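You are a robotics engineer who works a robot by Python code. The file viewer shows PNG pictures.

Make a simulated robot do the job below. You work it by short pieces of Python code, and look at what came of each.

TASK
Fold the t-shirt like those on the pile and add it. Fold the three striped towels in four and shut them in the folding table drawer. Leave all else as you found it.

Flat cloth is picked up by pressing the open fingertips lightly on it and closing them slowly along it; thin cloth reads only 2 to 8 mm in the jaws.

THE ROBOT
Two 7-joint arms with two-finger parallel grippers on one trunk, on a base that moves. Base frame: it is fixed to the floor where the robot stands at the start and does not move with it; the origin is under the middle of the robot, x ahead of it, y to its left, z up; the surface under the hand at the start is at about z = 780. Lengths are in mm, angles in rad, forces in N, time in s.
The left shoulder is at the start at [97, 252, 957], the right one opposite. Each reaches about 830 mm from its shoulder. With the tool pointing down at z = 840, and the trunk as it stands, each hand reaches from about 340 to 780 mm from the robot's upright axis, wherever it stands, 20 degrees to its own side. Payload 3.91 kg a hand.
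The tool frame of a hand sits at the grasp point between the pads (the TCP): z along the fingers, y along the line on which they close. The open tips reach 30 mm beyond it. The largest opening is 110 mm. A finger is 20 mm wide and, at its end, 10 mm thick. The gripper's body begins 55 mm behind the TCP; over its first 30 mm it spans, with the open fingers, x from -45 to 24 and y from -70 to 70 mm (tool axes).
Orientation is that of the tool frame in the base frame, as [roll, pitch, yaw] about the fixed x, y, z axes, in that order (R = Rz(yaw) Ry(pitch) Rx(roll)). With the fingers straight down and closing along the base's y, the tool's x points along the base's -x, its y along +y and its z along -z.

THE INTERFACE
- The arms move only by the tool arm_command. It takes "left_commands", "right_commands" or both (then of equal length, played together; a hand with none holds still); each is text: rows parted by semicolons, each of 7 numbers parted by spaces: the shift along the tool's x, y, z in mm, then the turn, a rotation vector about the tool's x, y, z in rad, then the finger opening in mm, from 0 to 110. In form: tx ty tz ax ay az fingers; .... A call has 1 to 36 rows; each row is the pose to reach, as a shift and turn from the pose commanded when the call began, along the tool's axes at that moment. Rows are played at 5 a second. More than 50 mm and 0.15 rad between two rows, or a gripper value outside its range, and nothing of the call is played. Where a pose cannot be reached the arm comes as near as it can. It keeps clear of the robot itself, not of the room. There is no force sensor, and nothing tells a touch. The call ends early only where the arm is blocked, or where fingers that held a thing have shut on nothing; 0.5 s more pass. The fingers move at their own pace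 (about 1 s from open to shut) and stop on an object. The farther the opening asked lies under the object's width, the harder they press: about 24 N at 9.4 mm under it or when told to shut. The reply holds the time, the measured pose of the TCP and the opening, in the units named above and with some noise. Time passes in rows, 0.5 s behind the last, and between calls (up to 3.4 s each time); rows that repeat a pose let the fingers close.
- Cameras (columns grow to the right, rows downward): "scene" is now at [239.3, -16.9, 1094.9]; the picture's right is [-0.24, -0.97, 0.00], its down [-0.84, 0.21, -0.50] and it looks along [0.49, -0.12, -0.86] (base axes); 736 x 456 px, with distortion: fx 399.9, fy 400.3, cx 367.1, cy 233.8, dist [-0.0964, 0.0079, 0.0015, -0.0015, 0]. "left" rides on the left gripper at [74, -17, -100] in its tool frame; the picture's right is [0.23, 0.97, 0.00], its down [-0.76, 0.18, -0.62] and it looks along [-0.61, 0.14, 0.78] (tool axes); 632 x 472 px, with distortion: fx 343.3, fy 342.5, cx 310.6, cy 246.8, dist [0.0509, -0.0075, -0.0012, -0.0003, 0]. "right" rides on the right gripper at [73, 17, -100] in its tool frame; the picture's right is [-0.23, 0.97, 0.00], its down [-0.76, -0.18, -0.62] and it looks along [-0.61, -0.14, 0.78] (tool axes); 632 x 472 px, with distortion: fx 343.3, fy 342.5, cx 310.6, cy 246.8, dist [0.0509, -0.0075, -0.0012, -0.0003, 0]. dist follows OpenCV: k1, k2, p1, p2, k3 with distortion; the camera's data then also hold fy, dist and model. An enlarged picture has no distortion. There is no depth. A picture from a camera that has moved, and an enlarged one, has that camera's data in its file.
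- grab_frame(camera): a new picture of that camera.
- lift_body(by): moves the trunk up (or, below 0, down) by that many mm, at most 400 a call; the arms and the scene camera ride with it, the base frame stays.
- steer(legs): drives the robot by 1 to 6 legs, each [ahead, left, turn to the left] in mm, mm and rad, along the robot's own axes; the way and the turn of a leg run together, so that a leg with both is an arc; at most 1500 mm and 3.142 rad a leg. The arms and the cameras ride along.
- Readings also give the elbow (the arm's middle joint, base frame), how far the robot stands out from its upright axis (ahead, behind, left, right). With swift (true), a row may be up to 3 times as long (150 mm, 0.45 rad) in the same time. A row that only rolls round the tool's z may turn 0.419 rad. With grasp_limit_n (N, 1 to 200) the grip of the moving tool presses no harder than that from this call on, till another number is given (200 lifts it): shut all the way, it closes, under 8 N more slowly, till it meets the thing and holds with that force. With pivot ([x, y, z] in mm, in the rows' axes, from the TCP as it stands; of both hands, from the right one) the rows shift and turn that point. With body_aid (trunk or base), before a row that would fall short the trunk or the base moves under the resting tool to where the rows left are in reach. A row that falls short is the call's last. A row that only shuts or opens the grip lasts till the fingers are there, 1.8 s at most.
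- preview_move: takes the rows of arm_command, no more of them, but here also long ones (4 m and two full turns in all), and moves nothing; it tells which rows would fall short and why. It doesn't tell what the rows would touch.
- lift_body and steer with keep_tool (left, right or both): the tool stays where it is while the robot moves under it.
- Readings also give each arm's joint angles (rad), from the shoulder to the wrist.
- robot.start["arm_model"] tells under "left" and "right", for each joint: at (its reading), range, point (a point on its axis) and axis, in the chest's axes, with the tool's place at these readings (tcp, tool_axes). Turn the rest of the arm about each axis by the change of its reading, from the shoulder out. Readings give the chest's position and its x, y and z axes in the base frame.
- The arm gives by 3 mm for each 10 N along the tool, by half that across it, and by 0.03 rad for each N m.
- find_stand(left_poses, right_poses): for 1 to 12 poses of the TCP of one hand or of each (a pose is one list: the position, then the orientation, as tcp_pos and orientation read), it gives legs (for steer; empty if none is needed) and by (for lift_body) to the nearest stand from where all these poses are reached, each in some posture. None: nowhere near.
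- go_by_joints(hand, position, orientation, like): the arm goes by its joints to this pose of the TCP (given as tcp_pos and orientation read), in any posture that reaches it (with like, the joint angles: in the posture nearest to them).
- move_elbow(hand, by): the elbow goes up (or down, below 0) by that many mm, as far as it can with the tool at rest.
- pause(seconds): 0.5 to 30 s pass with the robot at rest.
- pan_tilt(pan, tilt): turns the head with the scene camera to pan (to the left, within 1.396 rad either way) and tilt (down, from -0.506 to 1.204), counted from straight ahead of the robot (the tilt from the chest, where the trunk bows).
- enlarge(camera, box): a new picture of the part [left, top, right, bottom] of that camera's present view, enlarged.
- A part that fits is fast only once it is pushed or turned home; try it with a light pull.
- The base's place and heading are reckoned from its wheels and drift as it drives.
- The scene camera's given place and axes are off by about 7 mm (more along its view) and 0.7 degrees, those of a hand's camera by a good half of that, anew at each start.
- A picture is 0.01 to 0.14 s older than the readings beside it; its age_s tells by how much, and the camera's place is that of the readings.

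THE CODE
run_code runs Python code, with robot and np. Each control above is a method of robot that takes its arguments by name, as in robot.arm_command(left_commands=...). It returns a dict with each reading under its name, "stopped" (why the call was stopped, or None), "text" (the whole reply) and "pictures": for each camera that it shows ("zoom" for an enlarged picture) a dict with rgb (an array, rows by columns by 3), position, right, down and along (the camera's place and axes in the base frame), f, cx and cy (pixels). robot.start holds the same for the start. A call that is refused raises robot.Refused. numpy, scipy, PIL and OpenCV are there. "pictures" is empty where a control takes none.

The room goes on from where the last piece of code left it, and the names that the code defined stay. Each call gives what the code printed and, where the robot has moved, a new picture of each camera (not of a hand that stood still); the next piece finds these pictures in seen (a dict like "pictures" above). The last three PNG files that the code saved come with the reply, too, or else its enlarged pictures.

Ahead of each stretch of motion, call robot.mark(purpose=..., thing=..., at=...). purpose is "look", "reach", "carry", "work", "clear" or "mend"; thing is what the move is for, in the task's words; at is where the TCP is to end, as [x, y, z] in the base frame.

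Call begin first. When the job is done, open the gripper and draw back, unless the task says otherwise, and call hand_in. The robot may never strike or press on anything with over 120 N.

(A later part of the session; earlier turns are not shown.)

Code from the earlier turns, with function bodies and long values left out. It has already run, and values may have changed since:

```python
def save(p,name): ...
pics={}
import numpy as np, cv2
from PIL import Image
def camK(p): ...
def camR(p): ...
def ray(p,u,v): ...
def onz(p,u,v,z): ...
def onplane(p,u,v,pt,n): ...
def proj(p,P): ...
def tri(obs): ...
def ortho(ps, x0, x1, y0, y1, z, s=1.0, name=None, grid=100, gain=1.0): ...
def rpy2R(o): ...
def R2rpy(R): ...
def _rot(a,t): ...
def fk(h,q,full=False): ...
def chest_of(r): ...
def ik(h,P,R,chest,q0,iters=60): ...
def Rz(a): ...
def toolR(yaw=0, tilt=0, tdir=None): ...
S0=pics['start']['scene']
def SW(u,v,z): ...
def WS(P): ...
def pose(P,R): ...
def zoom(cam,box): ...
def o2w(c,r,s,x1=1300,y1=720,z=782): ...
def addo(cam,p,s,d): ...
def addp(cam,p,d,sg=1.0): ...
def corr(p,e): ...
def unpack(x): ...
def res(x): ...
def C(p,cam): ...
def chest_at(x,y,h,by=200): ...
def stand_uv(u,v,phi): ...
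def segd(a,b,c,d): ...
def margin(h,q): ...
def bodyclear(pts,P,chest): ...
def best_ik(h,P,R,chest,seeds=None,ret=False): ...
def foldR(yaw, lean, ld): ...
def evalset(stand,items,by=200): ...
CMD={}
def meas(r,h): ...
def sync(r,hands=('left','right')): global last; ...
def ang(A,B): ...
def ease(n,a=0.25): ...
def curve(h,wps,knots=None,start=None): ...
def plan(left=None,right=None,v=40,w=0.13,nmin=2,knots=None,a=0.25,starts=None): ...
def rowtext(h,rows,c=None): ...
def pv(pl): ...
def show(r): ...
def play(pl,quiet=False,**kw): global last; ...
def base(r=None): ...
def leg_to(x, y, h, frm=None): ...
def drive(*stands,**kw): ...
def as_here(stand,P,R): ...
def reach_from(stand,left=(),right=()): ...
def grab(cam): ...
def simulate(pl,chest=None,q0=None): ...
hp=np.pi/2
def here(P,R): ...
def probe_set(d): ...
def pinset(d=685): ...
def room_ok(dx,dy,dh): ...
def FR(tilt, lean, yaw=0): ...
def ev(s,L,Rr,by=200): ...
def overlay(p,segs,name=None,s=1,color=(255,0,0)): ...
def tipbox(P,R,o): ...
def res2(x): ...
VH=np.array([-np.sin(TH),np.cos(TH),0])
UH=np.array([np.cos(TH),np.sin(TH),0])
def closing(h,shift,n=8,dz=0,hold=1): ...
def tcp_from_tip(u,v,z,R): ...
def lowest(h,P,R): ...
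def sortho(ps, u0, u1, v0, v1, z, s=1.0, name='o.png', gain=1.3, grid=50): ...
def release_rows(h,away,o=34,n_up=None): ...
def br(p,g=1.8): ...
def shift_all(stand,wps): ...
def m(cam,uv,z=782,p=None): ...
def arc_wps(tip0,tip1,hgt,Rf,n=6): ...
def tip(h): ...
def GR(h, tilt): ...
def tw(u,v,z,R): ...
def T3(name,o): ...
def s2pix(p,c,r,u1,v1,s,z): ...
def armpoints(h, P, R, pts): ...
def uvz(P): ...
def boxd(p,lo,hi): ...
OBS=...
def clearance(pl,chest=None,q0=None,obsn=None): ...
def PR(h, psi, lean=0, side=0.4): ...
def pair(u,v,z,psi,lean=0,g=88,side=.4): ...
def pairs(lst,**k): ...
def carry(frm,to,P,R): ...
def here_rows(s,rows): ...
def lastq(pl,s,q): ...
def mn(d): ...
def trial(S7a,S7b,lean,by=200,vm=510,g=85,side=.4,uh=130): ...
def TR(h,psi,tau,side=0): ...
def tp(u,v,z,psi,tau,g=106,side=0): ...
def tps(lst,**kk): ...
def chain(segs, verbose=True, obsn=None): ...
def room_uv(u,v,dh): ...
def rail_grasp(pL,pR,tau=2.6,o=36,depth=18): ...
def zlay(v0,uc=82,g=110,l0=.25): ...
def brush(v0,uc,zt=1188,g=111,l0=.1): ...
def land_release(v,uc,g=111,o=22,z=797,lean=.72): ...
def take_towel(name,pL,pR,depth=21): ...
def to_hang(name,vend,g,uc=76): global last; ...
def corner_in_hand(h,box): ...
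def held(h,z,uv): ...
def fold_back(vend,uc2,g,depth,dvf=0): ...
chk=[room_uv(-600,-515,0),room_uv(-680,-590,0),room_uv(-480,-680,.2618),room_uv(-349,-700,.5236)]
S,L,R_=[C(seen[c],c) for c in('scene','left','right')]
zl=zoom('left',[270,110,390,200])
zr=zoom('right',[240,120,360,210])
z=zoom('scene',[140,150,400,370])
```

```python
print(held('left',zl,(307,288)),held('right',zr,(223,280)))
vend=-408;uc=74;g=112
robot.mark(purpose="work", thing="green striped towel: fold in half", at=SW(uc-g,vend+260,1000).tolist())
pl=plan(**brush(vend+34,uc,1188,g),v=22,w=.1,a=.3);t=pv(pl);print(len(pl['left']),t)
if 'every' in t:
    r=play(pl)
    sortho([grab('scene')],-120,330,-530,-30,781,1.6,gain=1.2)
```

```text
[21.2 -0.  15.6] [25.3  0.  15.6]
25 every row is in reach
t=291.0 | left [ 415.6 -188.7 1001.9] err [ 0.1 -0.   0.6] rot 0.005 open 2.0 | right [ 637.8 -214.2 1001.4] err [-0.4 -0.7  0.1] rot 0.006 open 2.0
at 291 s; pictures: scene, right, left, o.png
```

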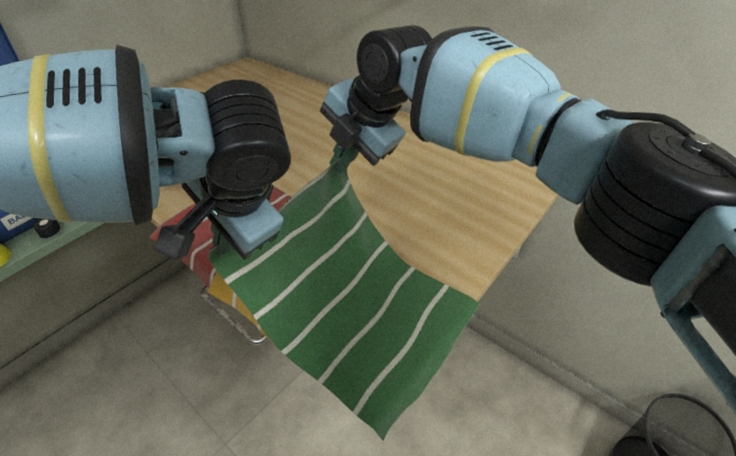

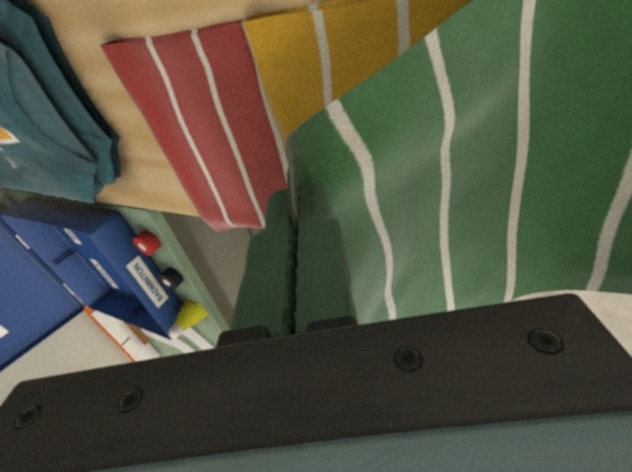

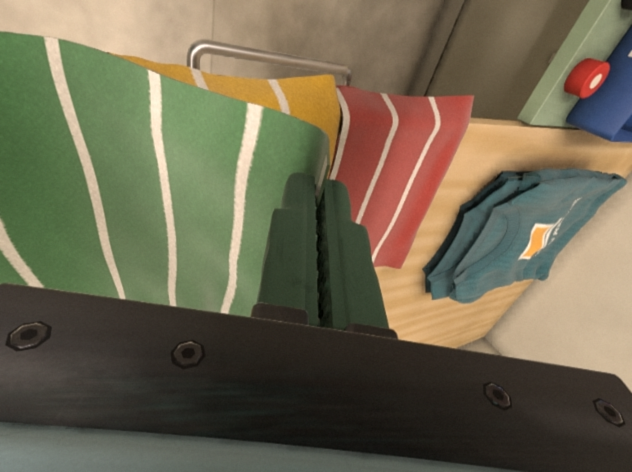

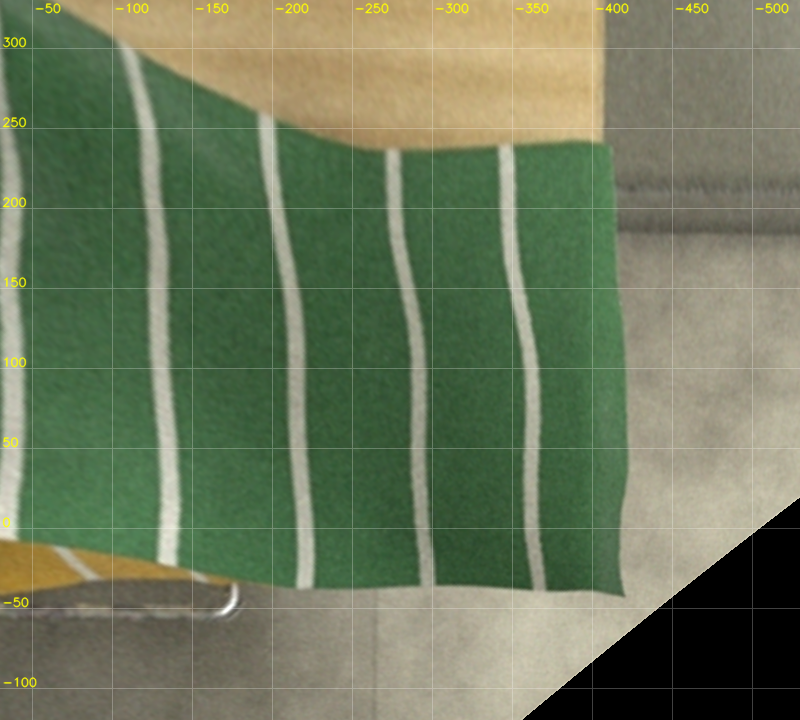

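```python
Lnow=C(seen['left'],'left')
hA=T3('handle right corner',[(Lnow,195,47),(L,463,71),(S,258,342)]);hB=T3('handle left corner',[(Lnow,347,69),(L,547,87),(S,205,293)])
h0=C(pics['h0'],'scene');S0c=C(S0,'scene')
T3('drawer bottom left',[(h0,257,396),(S0c,152,271)]);T3('drawer bottom right',[(h0,578,428),(S0c,586,223),(S,348,398)])
yl=pics['yl'][0]
T3('handle r',[(yl,283,75),(Lnow,195,47)]);T3('handle l',[(yl,431,82),(Lnow,347,69)])
T3('handle foot r',[(h0,474,412),(S0c,453,222)]);T3('handle foot l',[(h0,360,400),(S0c,293,240)])
```

```text
handle right corner [ -29.6 -125.5] 702 [1.2, 2.4, 1.7]
handle left corner [-37.2  22.8] 734 [5.9, 3.8, 6.5]
drawer bottom left [ -8.1 227.7] 665 [0.3, 0.3]
drawer bottom right [  -3.7 -311.8] 669 [4.8, 8.1, 10.8]
handle r [ -32.7 -123.5] 700 [4.2, 4.2]
handle l [-34.8  51. ] 705 [2.8, 2.8]
handle foot r [ -16.7 -126.9] 719 [0.7, 0.7]
handle foot l [-10.3  49.7] 706 [0.1, 0.1]
at 291 s; pictures: none, as the robot has not moved
```

```python
def fold_back2(vn,vf,uc2,g):
    out={};o=22;lean=.72;W={}
    for h,ve,s in(('left',vn,-1),('right',vf,1)):
        W[h]=[]
        for du,dv_,z,le in((-10,170,905,.62),(0,75,840,.7),(0,0,797,.72)):
            R=PR(h,hp,le,0);W[h].append(tw(uc2+du+s*g,ve+dv_,z,R))
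    p1=plan(**W,v=24,a=.3)
    for h in p1:
        P,R,_=p1[h][-1];y=R[:,1]*np.sign(R[2,1]);P1=P+y*o/2*.85
        out[h]=p1[h]+[[P+y*o/4*.85,R,o/2],[P1,R,o]]
        for dv_,dz,le in((-9,7,lean-.04),(-16,24,lean-.12)):
            tpv=P1+R[:,2]*30+VH*dv_+[0,0,dz];R2=PR(h,hp,le,0);out[h].append([tpv-R2[:,2]*30,R2,o+4])
    return out
pa=fold_back2(-410,-399,97,112)
D=stand_uv(-600,-300,0);bb=base()
eL=carry(D,bb,*tw(-135,-38,735,GR('left',1.45)));eR=carry(D,bb,*tw(-110,-385,900,GR('right',1.1)))
pb=plan(left=[(*tw(-70,-350,900,PR('left',1.3,.8,0)),30),(*tw(-200,-220,850,PR('left',1.0,1.1,0)),32),(*eL,34)],right=[(*tw(180,-390,890,PR('right',1.3,.7,0)),30),(*tw(100,-380,905,PR('right',1.0,.95,0)),36),(*eR,44)],v=40,w=.14,a=.1,starts={h:pa[h][-1] for h in pa},knots=[0,.3,.65,1])
pl={h:pa[h]+pb[h] for h in pa};t=pv(pl);print(len(pa['left']),len(pl['left']),t,uvz(eL[0]),uvz(eR[0]))
OBS['table']=([-15,-400,748],[730,900,779]);OBS['drawer']=([-45,-312,660],[400,230,748])
print(mn(clearance(pb,obsn=['table','drawer'])))
lg=leg_to(*D);qq=lastq(pl,bb,None)
for f in(.25,.5,.75,1):
    dh=lg[2]*f;V=np.array([[np.sin(dh),-(1-np.cos(dh))],[1-np.cos(dh),np.sin(dh)]])/dh
    s=np.r_[bb[:2]+Rz(bb[2])[:2,:2]@V@(np.array(lg[:2])*f),bb[2]+dh]
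    one={h:[[*carry(bb,s,*pl[h][-1][:2]),0]] for h in pl};print(WS(s[:2]),[uvz(one[h][0][0]) for h in one],mn(clearance(one,chest_at(*s),qq,['table','drawer'])))
```

```text
22 41 every row is in reach [-225.9 -167.9  738.6] [  41.7 -390.6  913.6]
{'l:table': 51, 'r:table': 46}
[-433.4 -592.8] [array([-220.7, -131.5,  738.6]), array([  -2.5, -402.7,  913.6])] {}
[-508.1 -507. ] [array([-208.4,  -96.8,  738.6]), array([ -48.1, -405.8,  913.6])] {}
[-564.4 -408.1] [array([-189.5,  -65.2,  738.6]), array([ -93.5, -399.8,  913.6])] {}
[-600. -300.] [array([-164.8,  -38. ,  738.6]), array([-136.7, -385. ,  913.6])] {'l:drawer': 82}
at 291 s; pictures: scene
```

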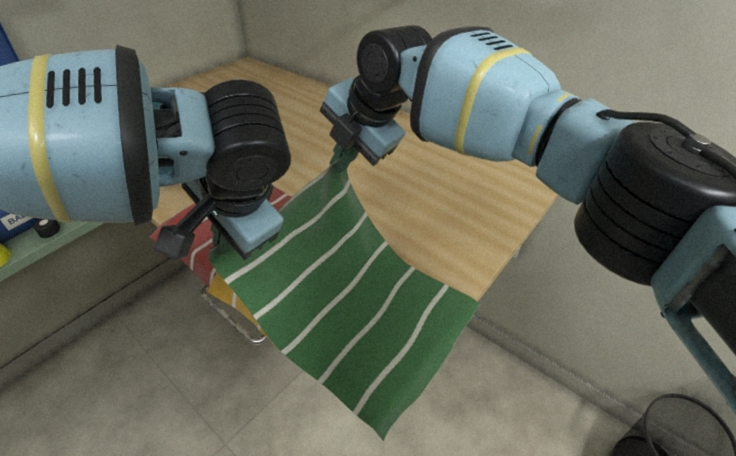

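```python
n=len(pa['left'])-2
robot.mark(purpose="work", thing="green striped towel: fold in half", at=pa['left'][n-3][0].tolist())
r=play({h:pl[h][:n] for h in pa})
robot.mark(purpose="reach", thing="folding table drawer handle", at=SW(-165,-38,738).tolist())
r=play({h:pl[h][n:] for h in pl})
r=drive(D)
last=robot.pan_tilt(pan=0.3,tilt=0.85)
sortho([grab('scene')],-150,400,-500,400,785,1.2,gain=1.2)
```

```text
t=296.2 | left [ 409.8 -448.8  825.5] err [ 0.1  0.2 -0.2] rot 0.003 open 21.6 | right [ 633.6 -463.3  826. ] err [ 0.1 -0.4  0.3] rot 0.003 open 21.9 
t=301.0 | left [ 228.5 -171.6  738.9] err [0.2 0.8 0.3] rot 0.002 open 34.7 | right [ 469.8 -423.8  914.1] err [ 0.3 -0.5  0.5] rot 0.004 open 44.0 
base [-153.3, -264.0, -0.109] wanted [-158.139, -262.19, -0.111] None []
at 307 s; pictures: scene, right, left, o.png
```

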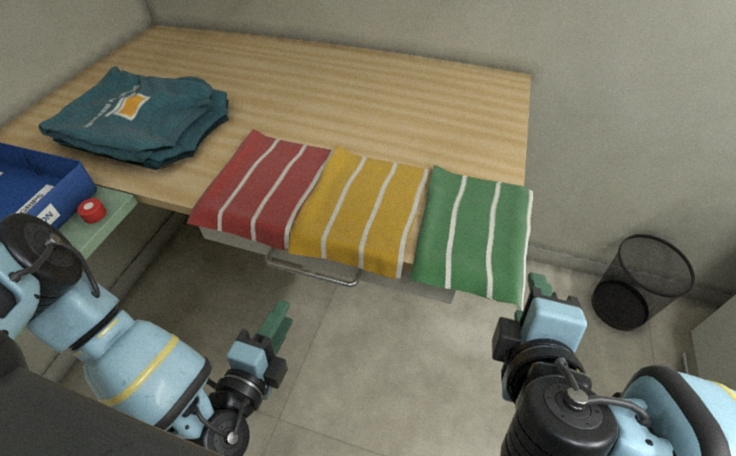

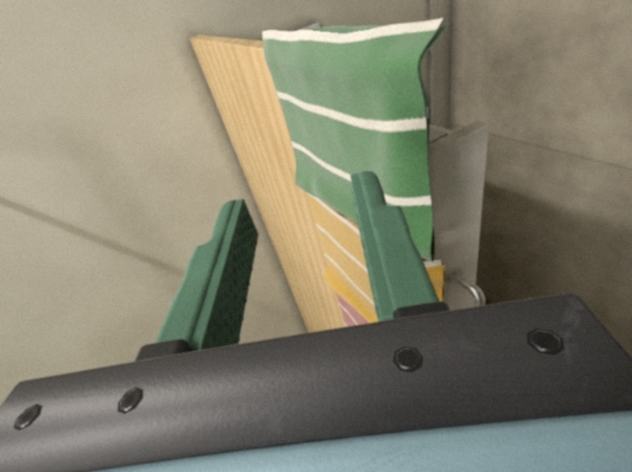

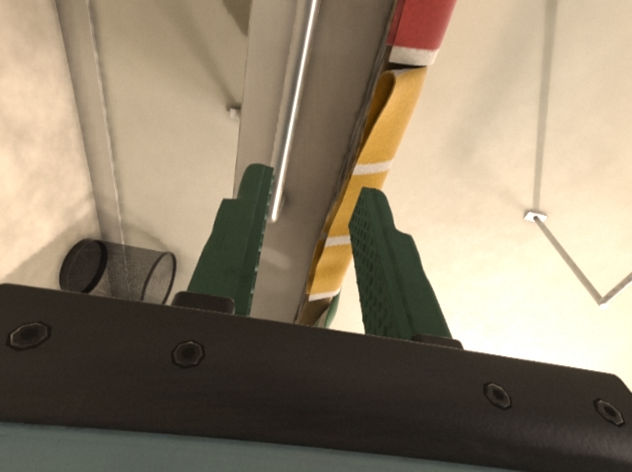

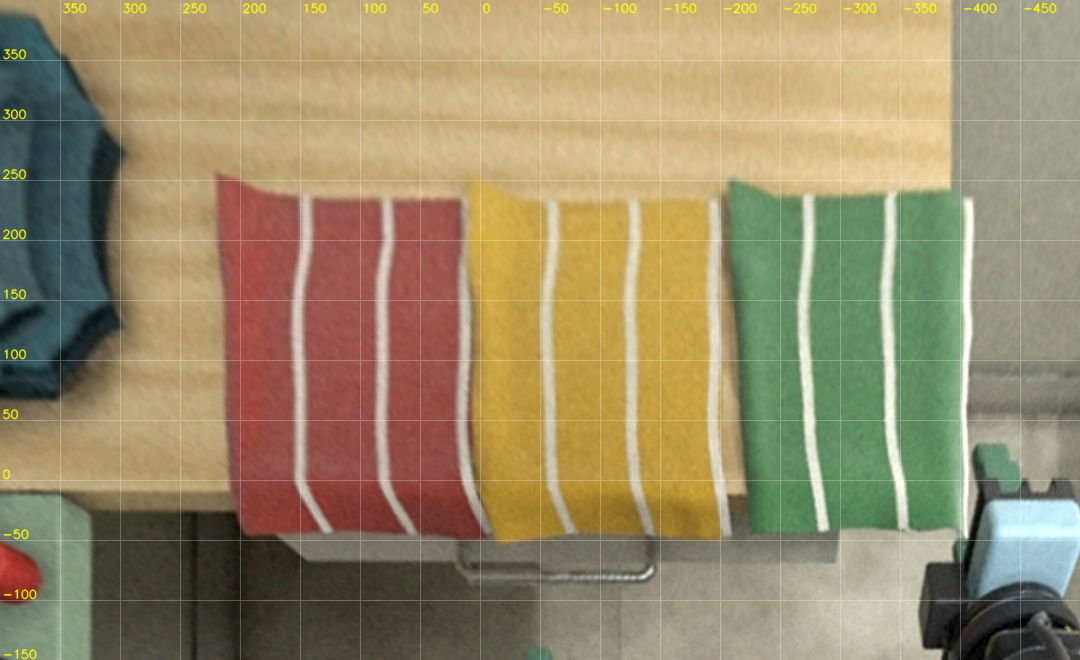

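```python
S,L,R_=[C(seen[c],c) for c in('scene','left','right')]
pics['D0']=(S,L,R_)
def tri_line(pa,a0,a1,pb,b):
    o,r0=ray(pa,*a0);_,r1=ray(pa,*a1);return onplane(pb,*b,o,np.cross(r0,r1))
for uv in((285,270),(310,276),(340,283)): print('bar',uvz(tri_line(L,(314,0),(277,210),S,uv)))
T3('yel open corner',[(S,400,277),(L,309,299),(R_,443,265)])
T3('yel stripe2 end',[(S,361,269),(L,326,245)]);T3('yel stripe1 end',[(S,323,259),(L,353,173)]);T3('yel fold corner',[(S,288,251),(L,386,71)])
T3('red open corner',[(S,286,248),(L,389,61)])
T3('green corner',[(S,521,308),(R_,442,19)]);T3('green s2',[(S,489,299),(R_,427,124)]);T3('green s1',[(S,449,288),(R_,430,201)]);T3('green fold',[(S,411,279),(R_,433,258)])
T3('drawer BR',[(S,451,303),(R_,486,123)])
print('front plane',uvz(tri_line(L,(249,0),(238,190),S,(420,296))),uvz(tri_line(L,(249,0),(238,190),S,(240,247))))
z0=zoom('left',[280,0,480,330]);z1=zoom('right',[370,0,500,290])
Image.fromarray(z0['rgb']).save('z0.png');Image.fromarray(br(z1,1.2)).save('z1.png')
```

```text
bar [-43.7   7.7 712.8]
bar [-42.8 -42.7 713.9]
bar [ -41.4 -101.   715.2]
yel open corner [ -26.8 -203.7] 756 [3.4, 6.1, 7.3]
yel stripe2 end [ -27.2 -135.5] 758 [2.6, 2.6]
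yel stripe1 end [-29.5 -66.7] 760 [1.1, 1.1]
yel fold corner [-31.7  -0.8] 759 [0.0, 0.0]
red open corner [-27.2   4.4] 760 [0.7, 0.7]
green corner [ -16.2 -414.1] 742 [0.6, 0.6]
green s2 [ -30.7 -356.2] 767 [0.0, 0.0]
green s1 [ -30.  -289.4] 766 [1.5, 1.5]
green fold [ -32.1 -225.3] 766 [2.2, 2.2]
drawer BR [  15.8 -303.7] 653 [0.2, 0.2]
front plane [  -5.6 -244.1  684.1] [ 13.8 150.2 659.5]
at 307 s; pictures: z0.png, z1.png
```

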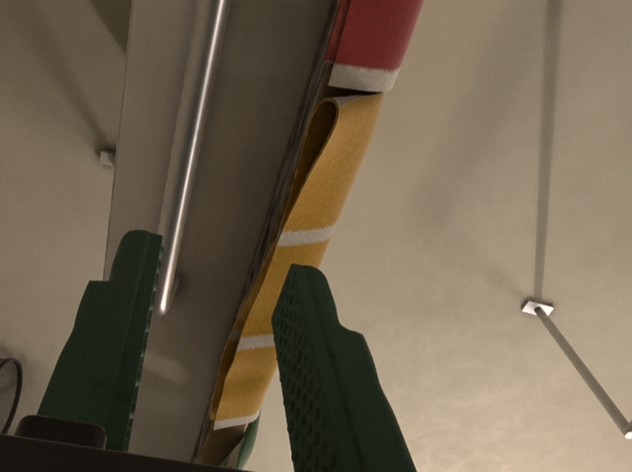

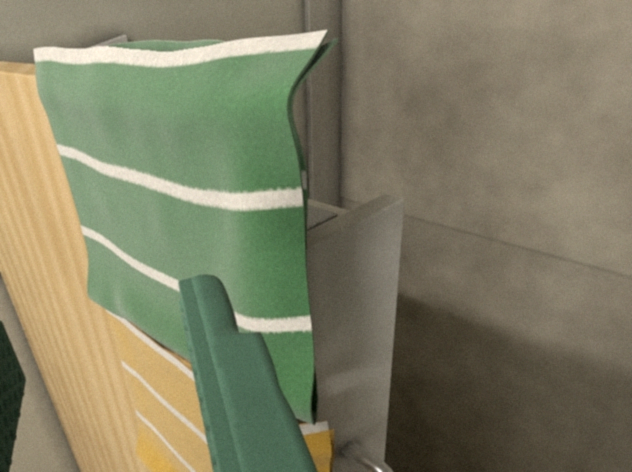

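```python
Rh=GR('left',1.5)
robot.mark(purpose="reach", thing="folding table drawer handle", at=tcp_from_tip(-27,-38,711,Rh).tolist())
pl=plan(left=[(*tw(-75,-38,714,Rh),36),(*tw(-27,-38,711,Rh),36)],v=20,a=.35);t=pv(pl);print(len(pl['left']),t)
if 'every' in t: r=play(pl)
```

```text
8 every row is in reach
t=308.8 | left [411.  -61.8 712.9] err [ 0.4  0.2 -0.2] rot 0.004 open 34.7 | right [ 298.2 -399.1  914. ] err [0.3 0.9 0. ] rot 0.000 open 44.0
at 309 s; pictures: scene, left
```

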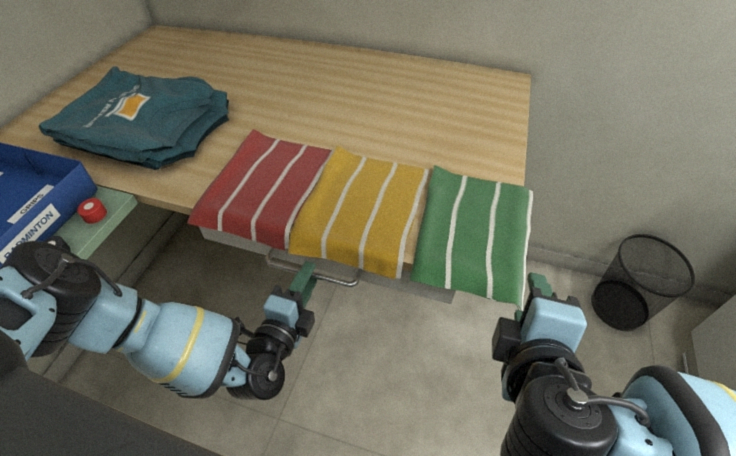

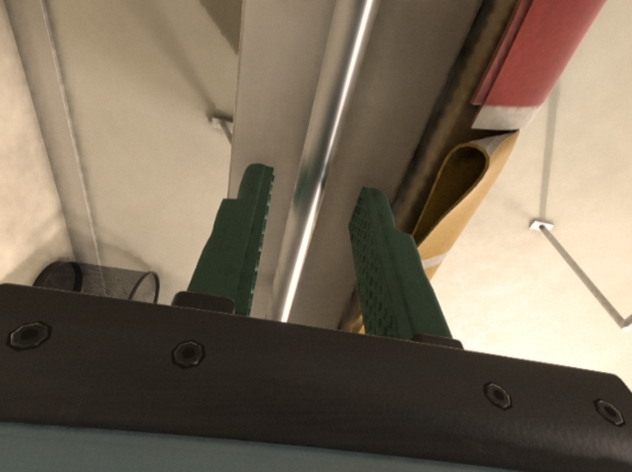

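```python
L1=C(seen['left'],'left');L0_=pics['D0'][1]
for uv in((355,0),(313,170),(282,310)):
    X=tri_line(L0_,(312,0),(276,210),L1,uv);P,R=meas(last,'left');print(uvz(X),R.T@(X-P))
print('red edge',uvz(tri_line(L0_,(404,0),(390,58),L1,(490,55))),'front bottom',uvz(tri_line(L0_,(249,0),(238,190),L1,(236,100))))
for d in(250,300,340):
    pl=plan(left=[(CMD['left'][0]-UH*d,)],v=30);print(d,pv(pl))
```

```text
[-13.4  27.9 708.3] [65.8 -1.5 43.2]
[ -7.  -34.4 709.3] [ 3.5  0.  49.7]
[ -13.2 -122.6  712.2] [-84.7   2.5  43.5]
red edge [ -7.3  23.6 759.5] front bottom [  7.  -17.9 669.7]
250 every row is in reach
300 every row is in reach
340 every row is in reach
at 309 s; pictures: scene
```

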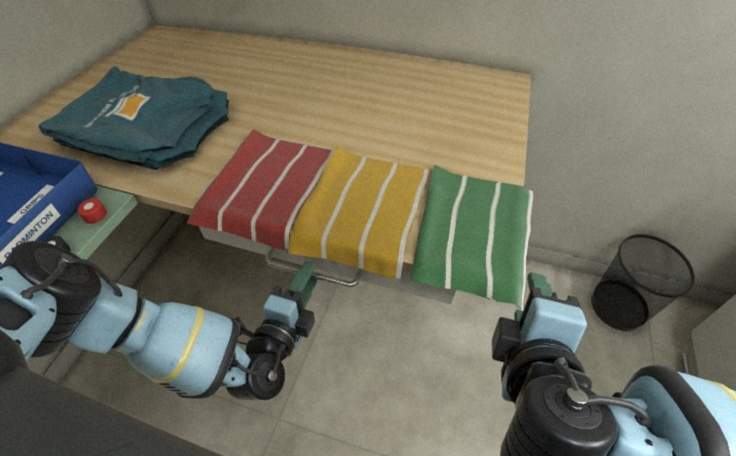

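```python
S=C(seen['scene'],'scene')
for uv in((285,270),(330,281),(345,284)):
    X=tri_line(L1,(355,0),(282,310),S,uv);print(uvz(X),R.T@(X-P))
z=zoom('scene',[255,235,375,310]);zc=C(z,'scene')
overlay(zc,tipbox(P,R,last['left_opening']),'z0.png')
```

```text
[-40.5  10.4 707.5] [48.2 -4.3 16.3]
[-39.6 -80.3 709.9] [-42.5  -1.7  17.3]
[ -38.  -109.   710.7] [-71.2  -0.8  18.9]
at 309 s; pictures: z0.png
```

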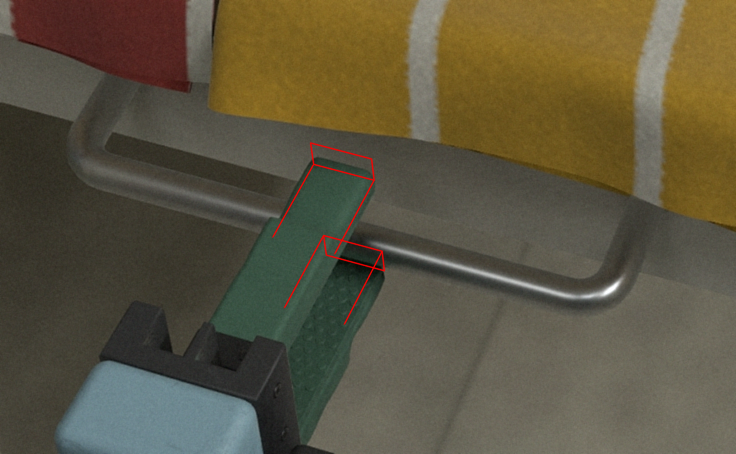

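```python
P0=CMD['left'][0]+UH*8+[0,0,-2];R0h=CMD['left'][1]
r=play(dict(left=[[P0,R0h,30],[P0,R0h,0],[P0,R0h,0]]))
assert r['left_opening']>5
robot.mark(purpose="work", thing="folding table drawer: pull it open", at=(P0-UH*240).tolist())
r=play(plan(left=[(P0-UH*240,)],v=20,a=.3))
```

```text
t=309.6 | left [418.  -61.7 709.6] err [-0.6  1.1 -1.5] rot 0.006 open 11.7 | right [ 298.1 -399.1  914.1] err [0.2 0.9 0.1] rot 0.000 open 44.0 
t=313.2 | left [181.3 -35.3 707.5] err [ 1.3  1.  -3.6] rot 0.010 open 11.7 | right [ 298.9 -399.2  913.9] err [ 1.   0.8 -0.1] rot 0.000 open 44.0
at 313 s; pictures: scene, left
```

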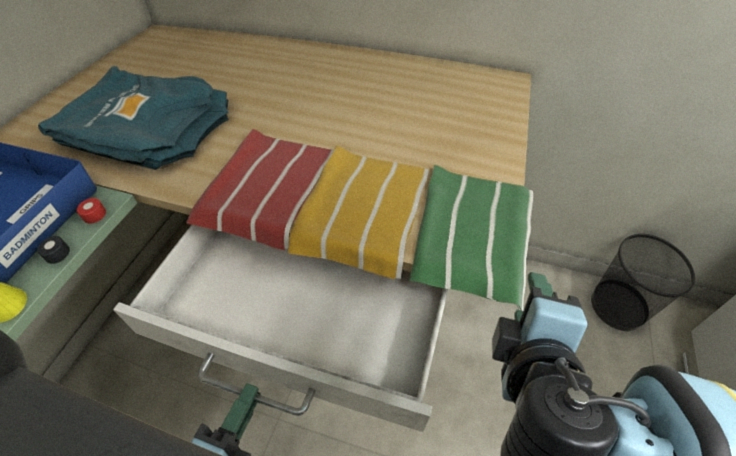

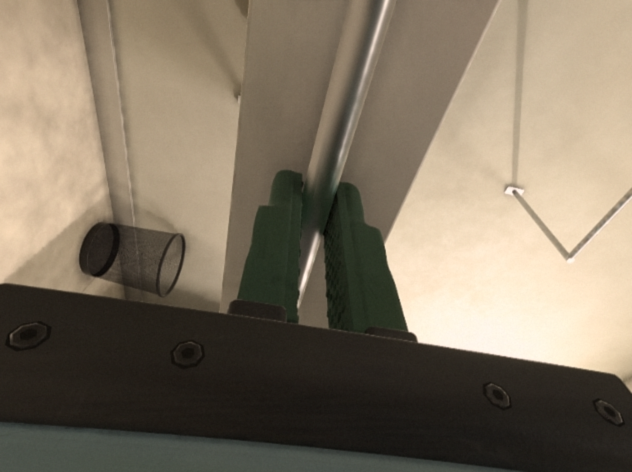

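```python
P1=CMD['left'][0]-UH*70+[0,0,-4]
robot.mark(purpose="work", thing="folding table drawer: pull it open", at=P1.tolist())
r=play(plan(left=[(P1,)],v=11,a=.2))
```

```text
t=315.5 | left [110.6 -27.8 706.5] err [ 0.1  0.7 -0.6] rot 0.001 open 0.0 | right [ 298.5 -399.3  913.6] err [ 0.6  0.7 -0.4] rot 0.000 open 44.0 STOPPED stopped in row 8 (left hand): the held thing left the tool; the commanded pose is now the measured one
time_s: 315.5
left_tcp_pos: [110.6, -27.8, 706.5]
left_orientation: [1.641, 0.0, 1.459]
left_opening: 0.0
left_joint angles: [0.684, 0.859, -1.944, 1.831, -1.4, -1.745, 0.653]
left_elbow: [8.9, 208.0, 924.0]
right_tcp_pos: [298.5, -399.3, 913.6]
right_orientation: [-2.044, 0.0, -1.677]
right_opening: 44.0
right_joint angles: [1.44, 0.529, -1.597, 2.262, -0.105, -1.73, 0.003]
right_elbow: [115.9, -689.1, 995.1]
left joints allow a turn about the tool's z of: [3.665, -2.269]
trunk travel left (down, up): [-419.0, 95.0]
robot x, y, heading: [-153.4, -263.8, -0.107]
stands out: [500.0, 280.0, 560.0, 450.0]
chest position: [-111.4, -267.3, 1165.7]
chest axes: [[0.9022, -0.102, -0.4192], [0.1123, 0.9937, 0.0], [0.4165, -0.0471, 0.9079]]
head pan, tilt: [0.3, 0.852]
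stopped in row 8 (left hand): the held thing left the tool; the commanded pose is now the measured one
Traceback (most recent call last):
  File "code114", line 4, in <module>
    r=play(plan(left=[(P1,)],v=11,a=.2))
RuntimeError: stopped
at 315 s; pictures: scene, left
```

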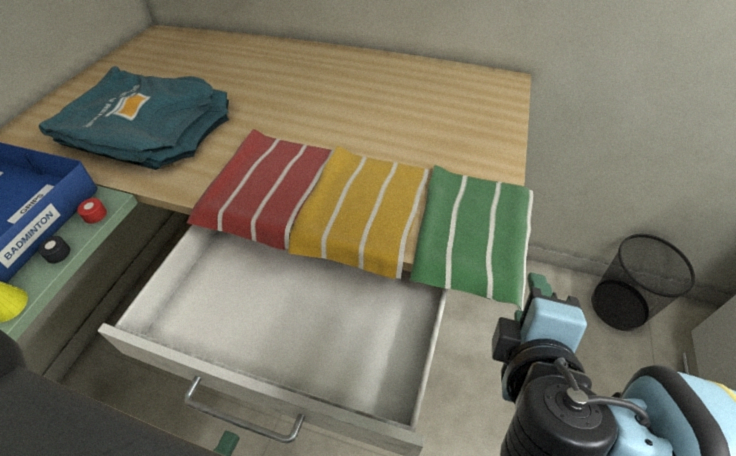

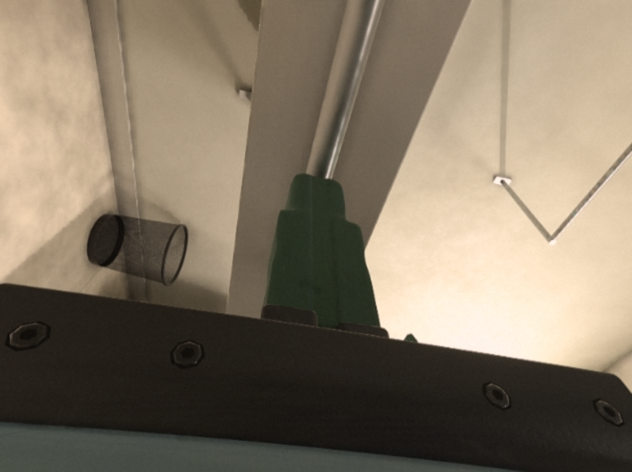

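```python
S2=C(seen['scene'],'scene');L2=C(seen['left'],'left');pics['Dopen']=(S2,L2)
z=zoom('scene',[85,205,465,456]);Image.fromarray(br(z,1.1)).save('z0.png');Z=C(z,'scene')
print('front top edge',[uvz(tri_line(L2,(469,0),(367,243),S2,uv)) for uv in((98,330),(250,381),(414,446))])
print('front bottom edge',[uvz(tri_line(L2,(260,0),(229,305),S2,uv)) for uv in((121,352),(180,375))])
print('bar',[uvz(tri_line(L2,(362,0),(321,172),S2,uv)) for uv in((200,408),(270,433))])
```

```text
front top edge [array([-270. ,  237.2,  748.4]), array([-263.4,  -44.6,  753.2]), array([-276.5, -291.3,  751.6])]
front bottom edge [array([-270. ,  241.4,  660.9]), array([-270.5,  111.1,  663.4])]
bar [array([-313.8,   28.4,  704.5]), array([-312.4,  -90.4,  708.6])]
at 315 s; pictures: z0.png
```

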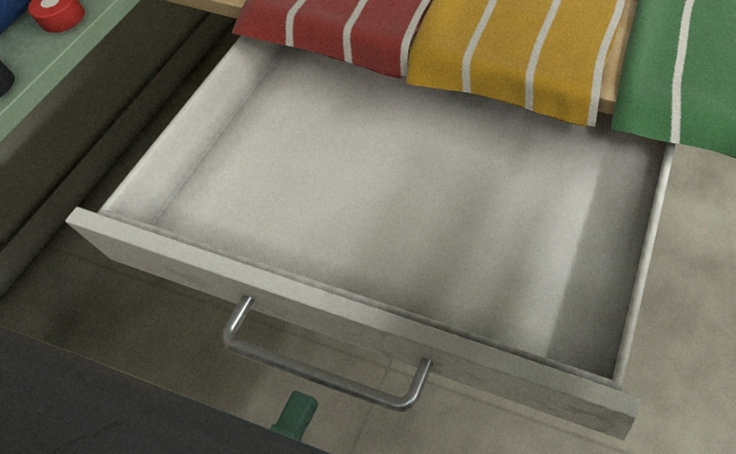

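```python
def mz(p,uv,z): return WS(onz(p,*uv,z))
print('front panel top',[mz(Z,uv,751) for uv in((66,221),(77,207),(640,397),(636,418))])
for zt_ in(735,742,748):
    print(zt_,'left wall top in',mz(Z,(104,210),zt_),mz(Z,(243,38),zt_),'right wall top in/out',mz(Z,(613,378),zt_),mz(Z,(668,145),zt_),mz(Z,(622,380),zt_),'front wall in',mz(Z,(300,281),zt_))
for vv in(215,220,225): print(vv,[uvz(onplane(Z,*uv,SW(0,vv,0),VH)) for uv in((158,220),(280,50))])
```

```text
front panel top [array([-271.6,  233.8]), array([-256.9,  234.4]), array([-258.7, -303.2]), array([-274. , -303.3])]
735 left wall top in [-247.5  221.3] [-15.7 220.5] right wall top in/out [-247.2 -280.3] [ -13.2 -282.7] [-246.5 -287.6] front wall in [-252.5    5.1]
742 left wall top in [-249.4  215.5] [-20.4 214.6] right wall top in/out [-249.1 -280.1] [ -17.9 -282.5] [-248.4 -287.4] front wall in [-254.3    1.8]
748 left wall top in [-251.1  210.5] [-24.4 209.6] right wall top in/out [-250.8 -280. ] [ -21.9 -282.4] [-250.1 -287.2] front wall in [-255.9   -1. ]
215 [array([-221.4,  215. ,  667.3]), array([ 21.9, 215. , 673.2])]
220 [array([-219.4,  220. ,  660.5]), array([ 26.4, 220. , 666.5])]
225 [array([-217.5,  225. ,  653.8]), array([ 30.8, 225. , 659.8])]
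at 315 s; pictures: none, as the robot has not moved
```

```python
print('table edge',[mz(S2,uv,779) for uv in((412,263),(170,202),(120,189))])
OBS['table']=([-10,-395,752],[730,900,779]);OBS['dfront']=([-275,-305,660],[-248,236,751]);OBS['dright']=([-250,-289,660],[0,-279,742]);OBS['dleft']=([-250,213,660],[0,224,742]);OBS['dhandle']=([-320,-130,698],[-270,55,716])
OBS.pop('drawer',None);OBS.pop('towels',None)
def ER(h,tau,toe=.15):
    # edge grasp: tips toward +u by tau, toed in about the closing axis
    R=GR(h,tau);best=None
    for s in(1,-1):
        R2=_rot(R[:,1],s*toe)@R
        if best is None or (R2[:,2]@VH)*(-1 if h=='left' else 1)>(best[:,2]@VH)*(-1 if h=='left' else 1): best=R2
    return best
def nup(R): return R[:,1]*np.sign(R[:,1]@(UH+[0,0,1]))
def lowtip(h,u,v,z,tau,o,toe=.15):
    # pose whose lower (nearer) fingertip's inner edge is at u,v,z
    R=ER(h,tau,toe);return (SW(u,v,z)+nup(R)*o/2-R[:,2]*30,R,o)
def et(h,u,v,z,tau,toe=.15): return tw(u,v,z,ER(h,tau,toe))
def boxclear(pl,keys):
    # fine check of the gripper's corners and fingertips against boxes
    out={}
    for h,rows in pl.items():
        for P,R,o in rows:
            G=np.array([[x,y,z] for x in(-45,-10,24) for y in(-70,-35,0,35,70) for z in(-55,-85)]+[[x,s*(o/2+t),z] for x in(-10,10) for s in(1,-1) for t,z in((0,30),(10,30),(18,5),(20,-40))])
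            U=np.array([uvz(p) for p in P+G@R.T]);cam=uvz(P+R@np.array([74,-17 if h=='left' else 17,-100]));wr=uvz(P-R[:,2]*190)
            for k_ in keys:
                lo,hi=OBS[k_];d=min(min(boxd(p,lo,hi) for p in U),boxd(cam,lo,hi)-27,boxd(wr,lo,hi)-60)
                out[h[0]+':'+k_]=int(min(d,out.get(h[0]+':'+k_,999)))
    return {k_:v for k_,v in out.items() if v<25}
DK=['table','dfront','dright','dleft','dhandle']
vv=dict(left=-246,right=-384)
pre=plan(left=[(*tw(-335,-45,800,GR('left',1.25)),20),(*tw(-230,-170,850,ER('left',1.05)),45),lowtip('left',-62,vv['left'],756,.98,56)],right=[(*tw(-110,-385,880,ER('right',1.08)),48),(*tw(-100,-385,835,ER('right',1.03)),52),lowtip('right',-62,vv['right'],742,.98,56)],v=36,w=.12,knots=[0,.25,.6,1])
print(len(pre['left']),pv(pre),boxclear(pre,DK))
def seq(st,*Ws,v=45):
    out={h:[] for h in st};cur=st
    for W in Ws:
        p=plan(**W,v=v,w=.145,a=0,starts=cur)
        for h in out: out[h]+=p[h]
        cur={h:p[h][-1] for h in p}
    return out
def both(f): return {h:f(h) for h in('left','right')}
rest=seq({h:pre[h][-1] for h in pre},both(lambda h:[lowtip(h,-15,vv[h],776,.98,4)]),both(lambda h:[et(h,-75,vv[h],1030,.5)]),both(lambda h:[et(h,25,vv[h],985,.55),et(h,140,vv[h],885,.6)]),both(lambda h:[et(h,-10,vv[h],800,.8)]),both(lambda h:[et(h,-80,vv[h]+150,830,.5),et(h,-215,vv[h]+150,695,.0)]))
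print(len(rest['left']),pv({h:pre[h][1::2]+rest[h] for h in pre}),boxclear(rest,DK))
```

```text
table edge [array([  -6.4, -220.7]), array([ -3.9, 266.4]), array([ -2.5, 395.4])]
21 left hand would fall short: row 8, 9, 10, 11, 12, 13, 14 (row 8: joint 4 at its end (1 is at the shoulder); short by 5.0 mm and 0.017 rad; another posture of the arm reaches the last pose; with body_aid the robot looks for a place from which the rows are in reach) {'l:dright': 24, 'l:dhandle': 9, 'r:table': 21}
30 left hand would fall short: row 4, 5, 6 (row 4: joint 4 at its end (1 is at the shoulder); short by 5.0 mm and 0.017 rad; another posture of the arm reaches the last pose; with body_aid the robot looks for a place from which the rows are in reach) {'l:table': 1, 'l:dfront': 13, 'r:table': 1, 'r:dfront': 12}
at 315 s; pictures: scene
```

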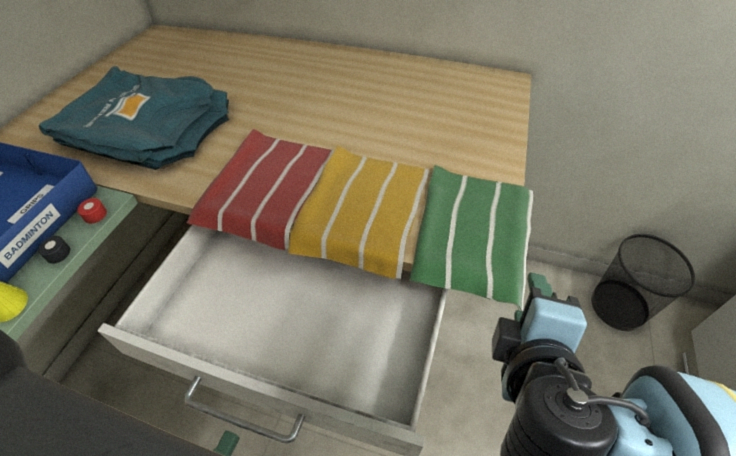

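```python
OBS['table']=([-6,-395,752],[730,900,779])
pre=plan(left=[(*tw(-335,-30,775,GR('left',1.25)),15),(*tw(-240,-40,800,ER('left',1.05)),35),(*tw(-120,-170,805,ER('left',1.0)),50),lowtip('left',-62,vv['left'],756,.98,56)],right=[(*tw(-110,-385,890,ER('right',1.08)),46),(*tw(-108,-385,860,ER('right',1.05)),50),(*tw(-95,-385,815,ER('right',1.02)),53),lowtip('right',-62,vv['right'],742,.98,56)],v=36,w=.12,knots=[0,.18,.4,.72,1])
t=pv(pre);print(len(pre['left']),t,boxclear(pre,DK))
if 'every' in t:
    robot.mark(purpose="reach", thing="green striped towel: overhanging side", at=pre['left'][-1][0].tolist())
    r=play(pre);last=robot.pan_tilt(pan=0.0,tilt=0.85)
```

```text
22 every row is in reach {'l:dfront': 24, 'l:dright': 24, 'l:dhandle': 9, 'r:table': 24}
t=320.3 | left [ 373.9 -262.6  796.6] err [-0.1  0.1  0.8] rot 0.003 open 54.6 | right [ 357.6 -407.4  781.4] err [-0.2  1.3 -0.4] rot 0.008 open 55.9
at 321 s; pictures: scene, right, left
```

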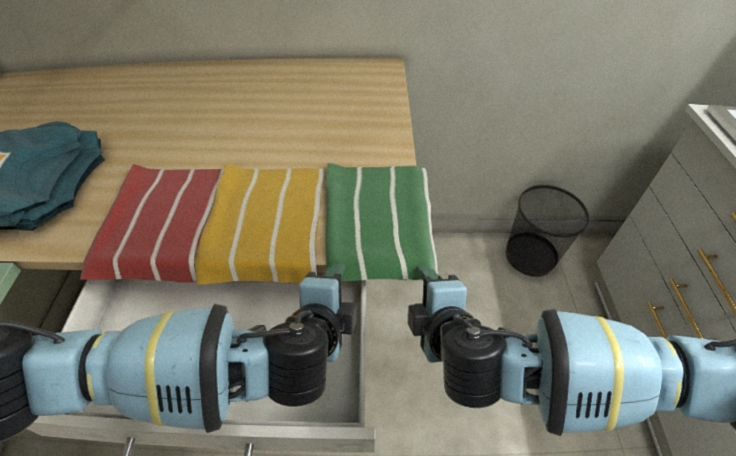

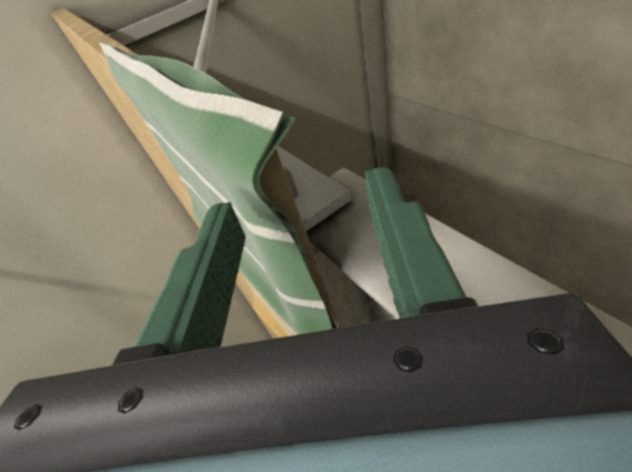

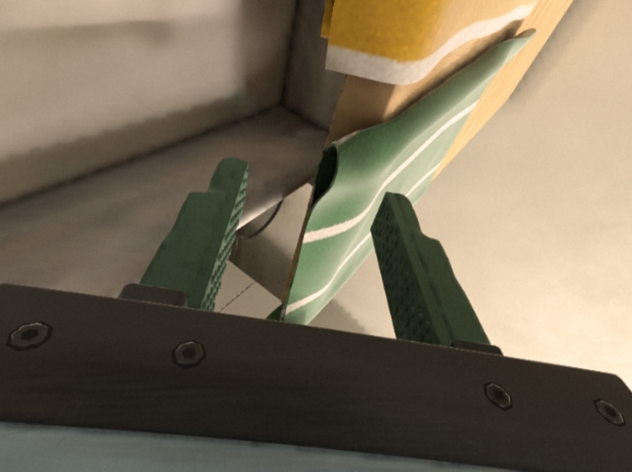

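```python
S,L,R_=[C(seen[c],c) for c in('scene','left','right')]
T3('s1',[(L,302,240),(R_,327,305)]);T3('s1+S',[(L,302,240),(S,364,279)]);T3('s2',[(L,285,311),(R_,293,238)]);T3('s2+S',[(S,406,279),(R_,293,238)])
T3('fold corner',[(L,329,149),(pics['D0'][2],433,258)]);T3('open corner',[(R_,283,112),(pics['D0'][2],442,19)])
print('edge pts R',[uvz(onplane(R_,*uv,SW(0,v,0),VH)) for uv,v in(((256,178),-395),((262,200),-380),((280,222),-365))])
print('table lower edge',[uvz(onplane(R_,*uv,SW(-6,0,0),UH)) for uv in((277,150),(305,235),(332,315))],[uvz(onplane(L,*uv,SW(-6,0,0),UH)) for uv in((347,75),(331,135))])
z0=zoom('right',[200,80,400,300]);z1=zoom('left',[230,60,450,290])
Image.fromarray(np.hstack([br(z1,1.4),br(z0,1.4)])).save('z0.png')
```

```text
s1 [ -30.9 -288.2] 768 [5.7, 5.7]
s1+S [ -32.1 -286.3] 774 [1.3, 1.3]
s2 [ -29.8 -356.2] 773 [4.9, 4.9]
s2+S [ -30.6 -356.3] 768 [1.0, 1.0]
fold corner [ -36.6 -229.8] 773 [3.9, 3.9]
open corner [ -28.5 -416.2] 752 [0.5, 0.5]
edge pts R [array([ -27. , -395. ,  772.4]), array([ -22.6, -380. ,  772.6]), array([ -25.8, -365. ,  769.4])]
table lower edge [array([  -6. , -388.6,  750.3]), array([  -6. , -326.2,  750.9]), array([  -6. , -227.3,  751.3])] [array([  -6. , -211.7,  760.8]), array([  -6. , -239.3,  761.7])]
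at 321 s; pictures: z0.png
```

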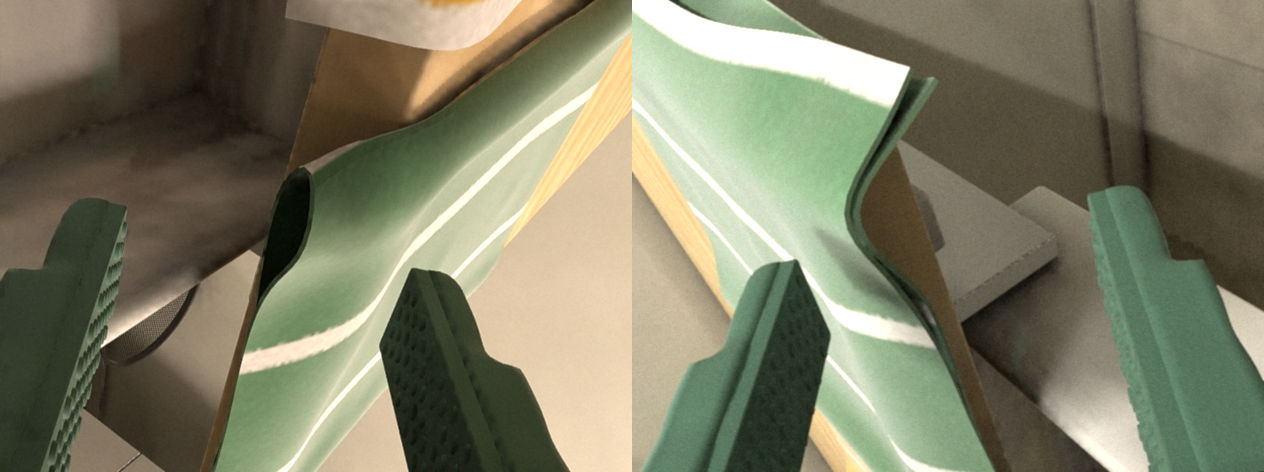

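```python
def scoop(vv,z0,z1,ut=-14,tau=.98,o=56,toe=.15):
    p1=plan(**both(lambda h:[lowtip(h,ut,vv[h],z0[h],tau,o,toe)]),v=16,a=.3)
    out={}
    for h in p1:
        out[h]=p1[h]+[list(lowtip(h,ut,vv[h],z0[h]+(z1[h]-z0[h])*fz,tau,oo,toe)) for fz,oo in((.5,o-8),(.9,o*.62),(1,o*.36),(1,8))]
        out[h]+=[[*out[h][-1][:2],0]]*2
    return out
pl=scoop(vv,dict(left=757,right=749),dict(left=777,right=775),ut=-13)
t=pv(pl);print(len(pl['left']),t,boxclear(pl,DK))
robot.mark(purpose="reach", thing="green striped towel: overhanging side", at=pl['left'][-1][0].tolist())
if 'every' in t: r=play(pl)
```

```text
10 every row is in reach {'l:table': 3, 'l:dright': 24, 'r:table': 2}
t=324.7 | left [ 410.6 -267.3  802.9] err [ 1.1 -0.7  6.1] rot 0.017 open 3.1 | right [ 393.9 -411.9  796.7] err [0.7 0.8 1.9] rot 0.009 open 2.7
at 325 s; pictures: scene, right, left
```

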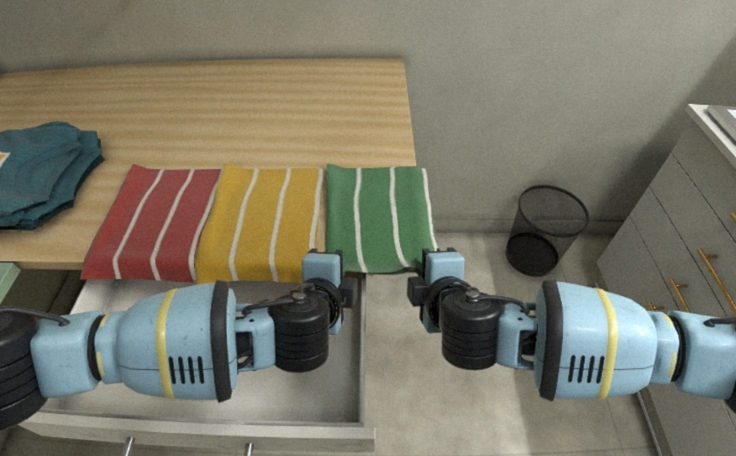

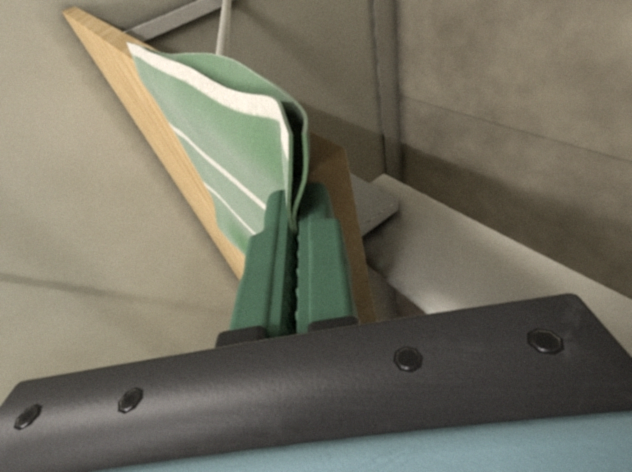

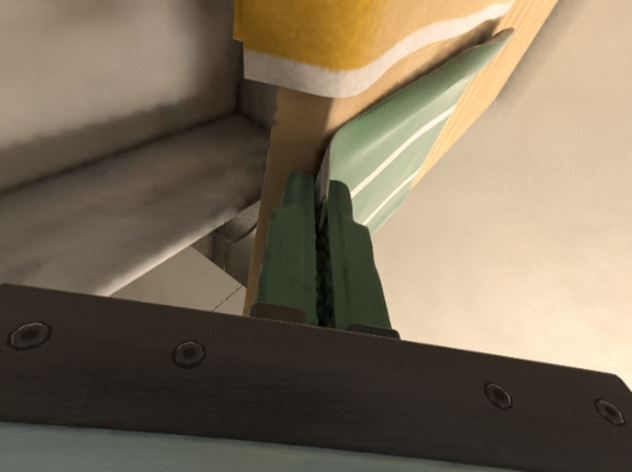

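```python
robot.mark(purpose="work", thing="green striped towel: second fold", at=SW(-85,vv['left'],1070).tolist())
pl=plan(**both(lambda h:[et(h,-18,vv[h],830,.9),et(h,-30,vv[h],950,.65),et(h,-62,vv[h],1050,.45)]),v=24,a=.35)
t=pv(pl);print(len(pl['left']),t)
if 'every' in t: r=play(pl)
```

```text
17 every row is in reach
t=328.6 | left [ 370.2 -262.9 1076.6] err [-0.  -0.7 -0.1] rot 0.007 open 2.7 | right [ 353.8 -407.1 1076.2] err [-0.1  1.2 -0.5] rot 0.004 open 2.7
at 329 s; pictures: scene, right, left
```

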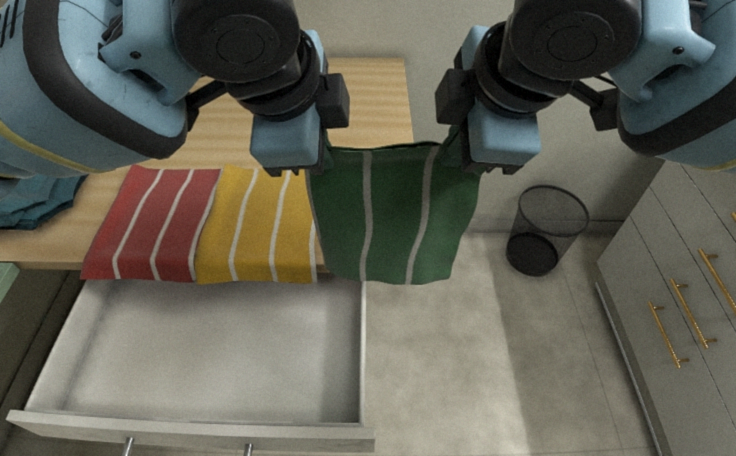

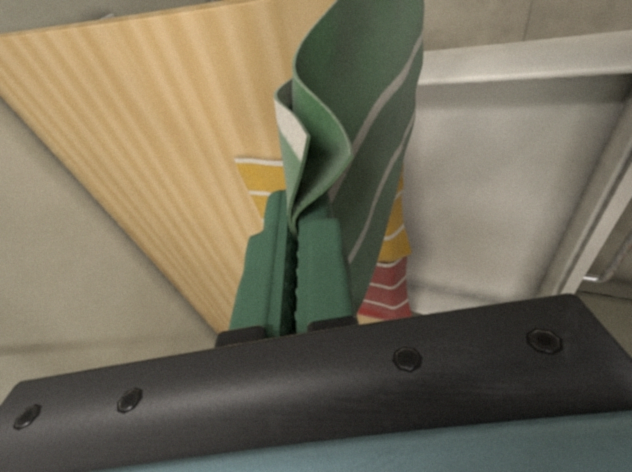

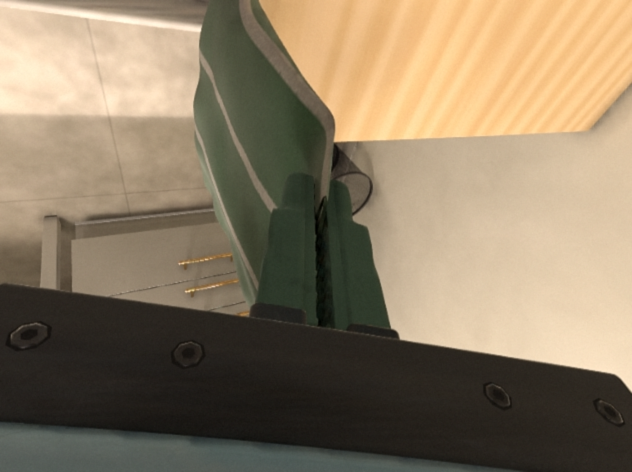

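```python
S=C(seen['scene'],'scene');print([mz(S,(385,283),z) for z in(790,800,810)])
v2={h:vv[h]+15 for h in vv}
def brush2(v2,zt=1031): return both(lambda h:[et(h,-44,v2[h],zt-7,.45),et(h,-4,v2[h],zt-18,.47),et(h,53,v2[h],zt-44,.52),et(h,140,v2[h],897,.62)])
pl=plan(**brush2(v2),v=20,a=.3)
t=pv(pl);print(len(pl['left']),t)
if 'every' in t: r=play(pl);sortho([grab('scene')],-120,300,-520,-100,784,1.8,gain=1.2)
```

```text
[array([ -52. , -320.6]), array([ -58.6, -320.2]), array([ -65.2, -319.7])]
18 every row is in reach
t=334.1 | left [ 567.9 -269.2  921.3] err [-0.4  0.   0.2] rot 0.005 open 2.7 | right [ 551.9 -414.6  920.4] err [-0.1  0.7 -0.7] rot 0.002 open 2.7
at 334 s; pictures: scene, right, left, o.png
```

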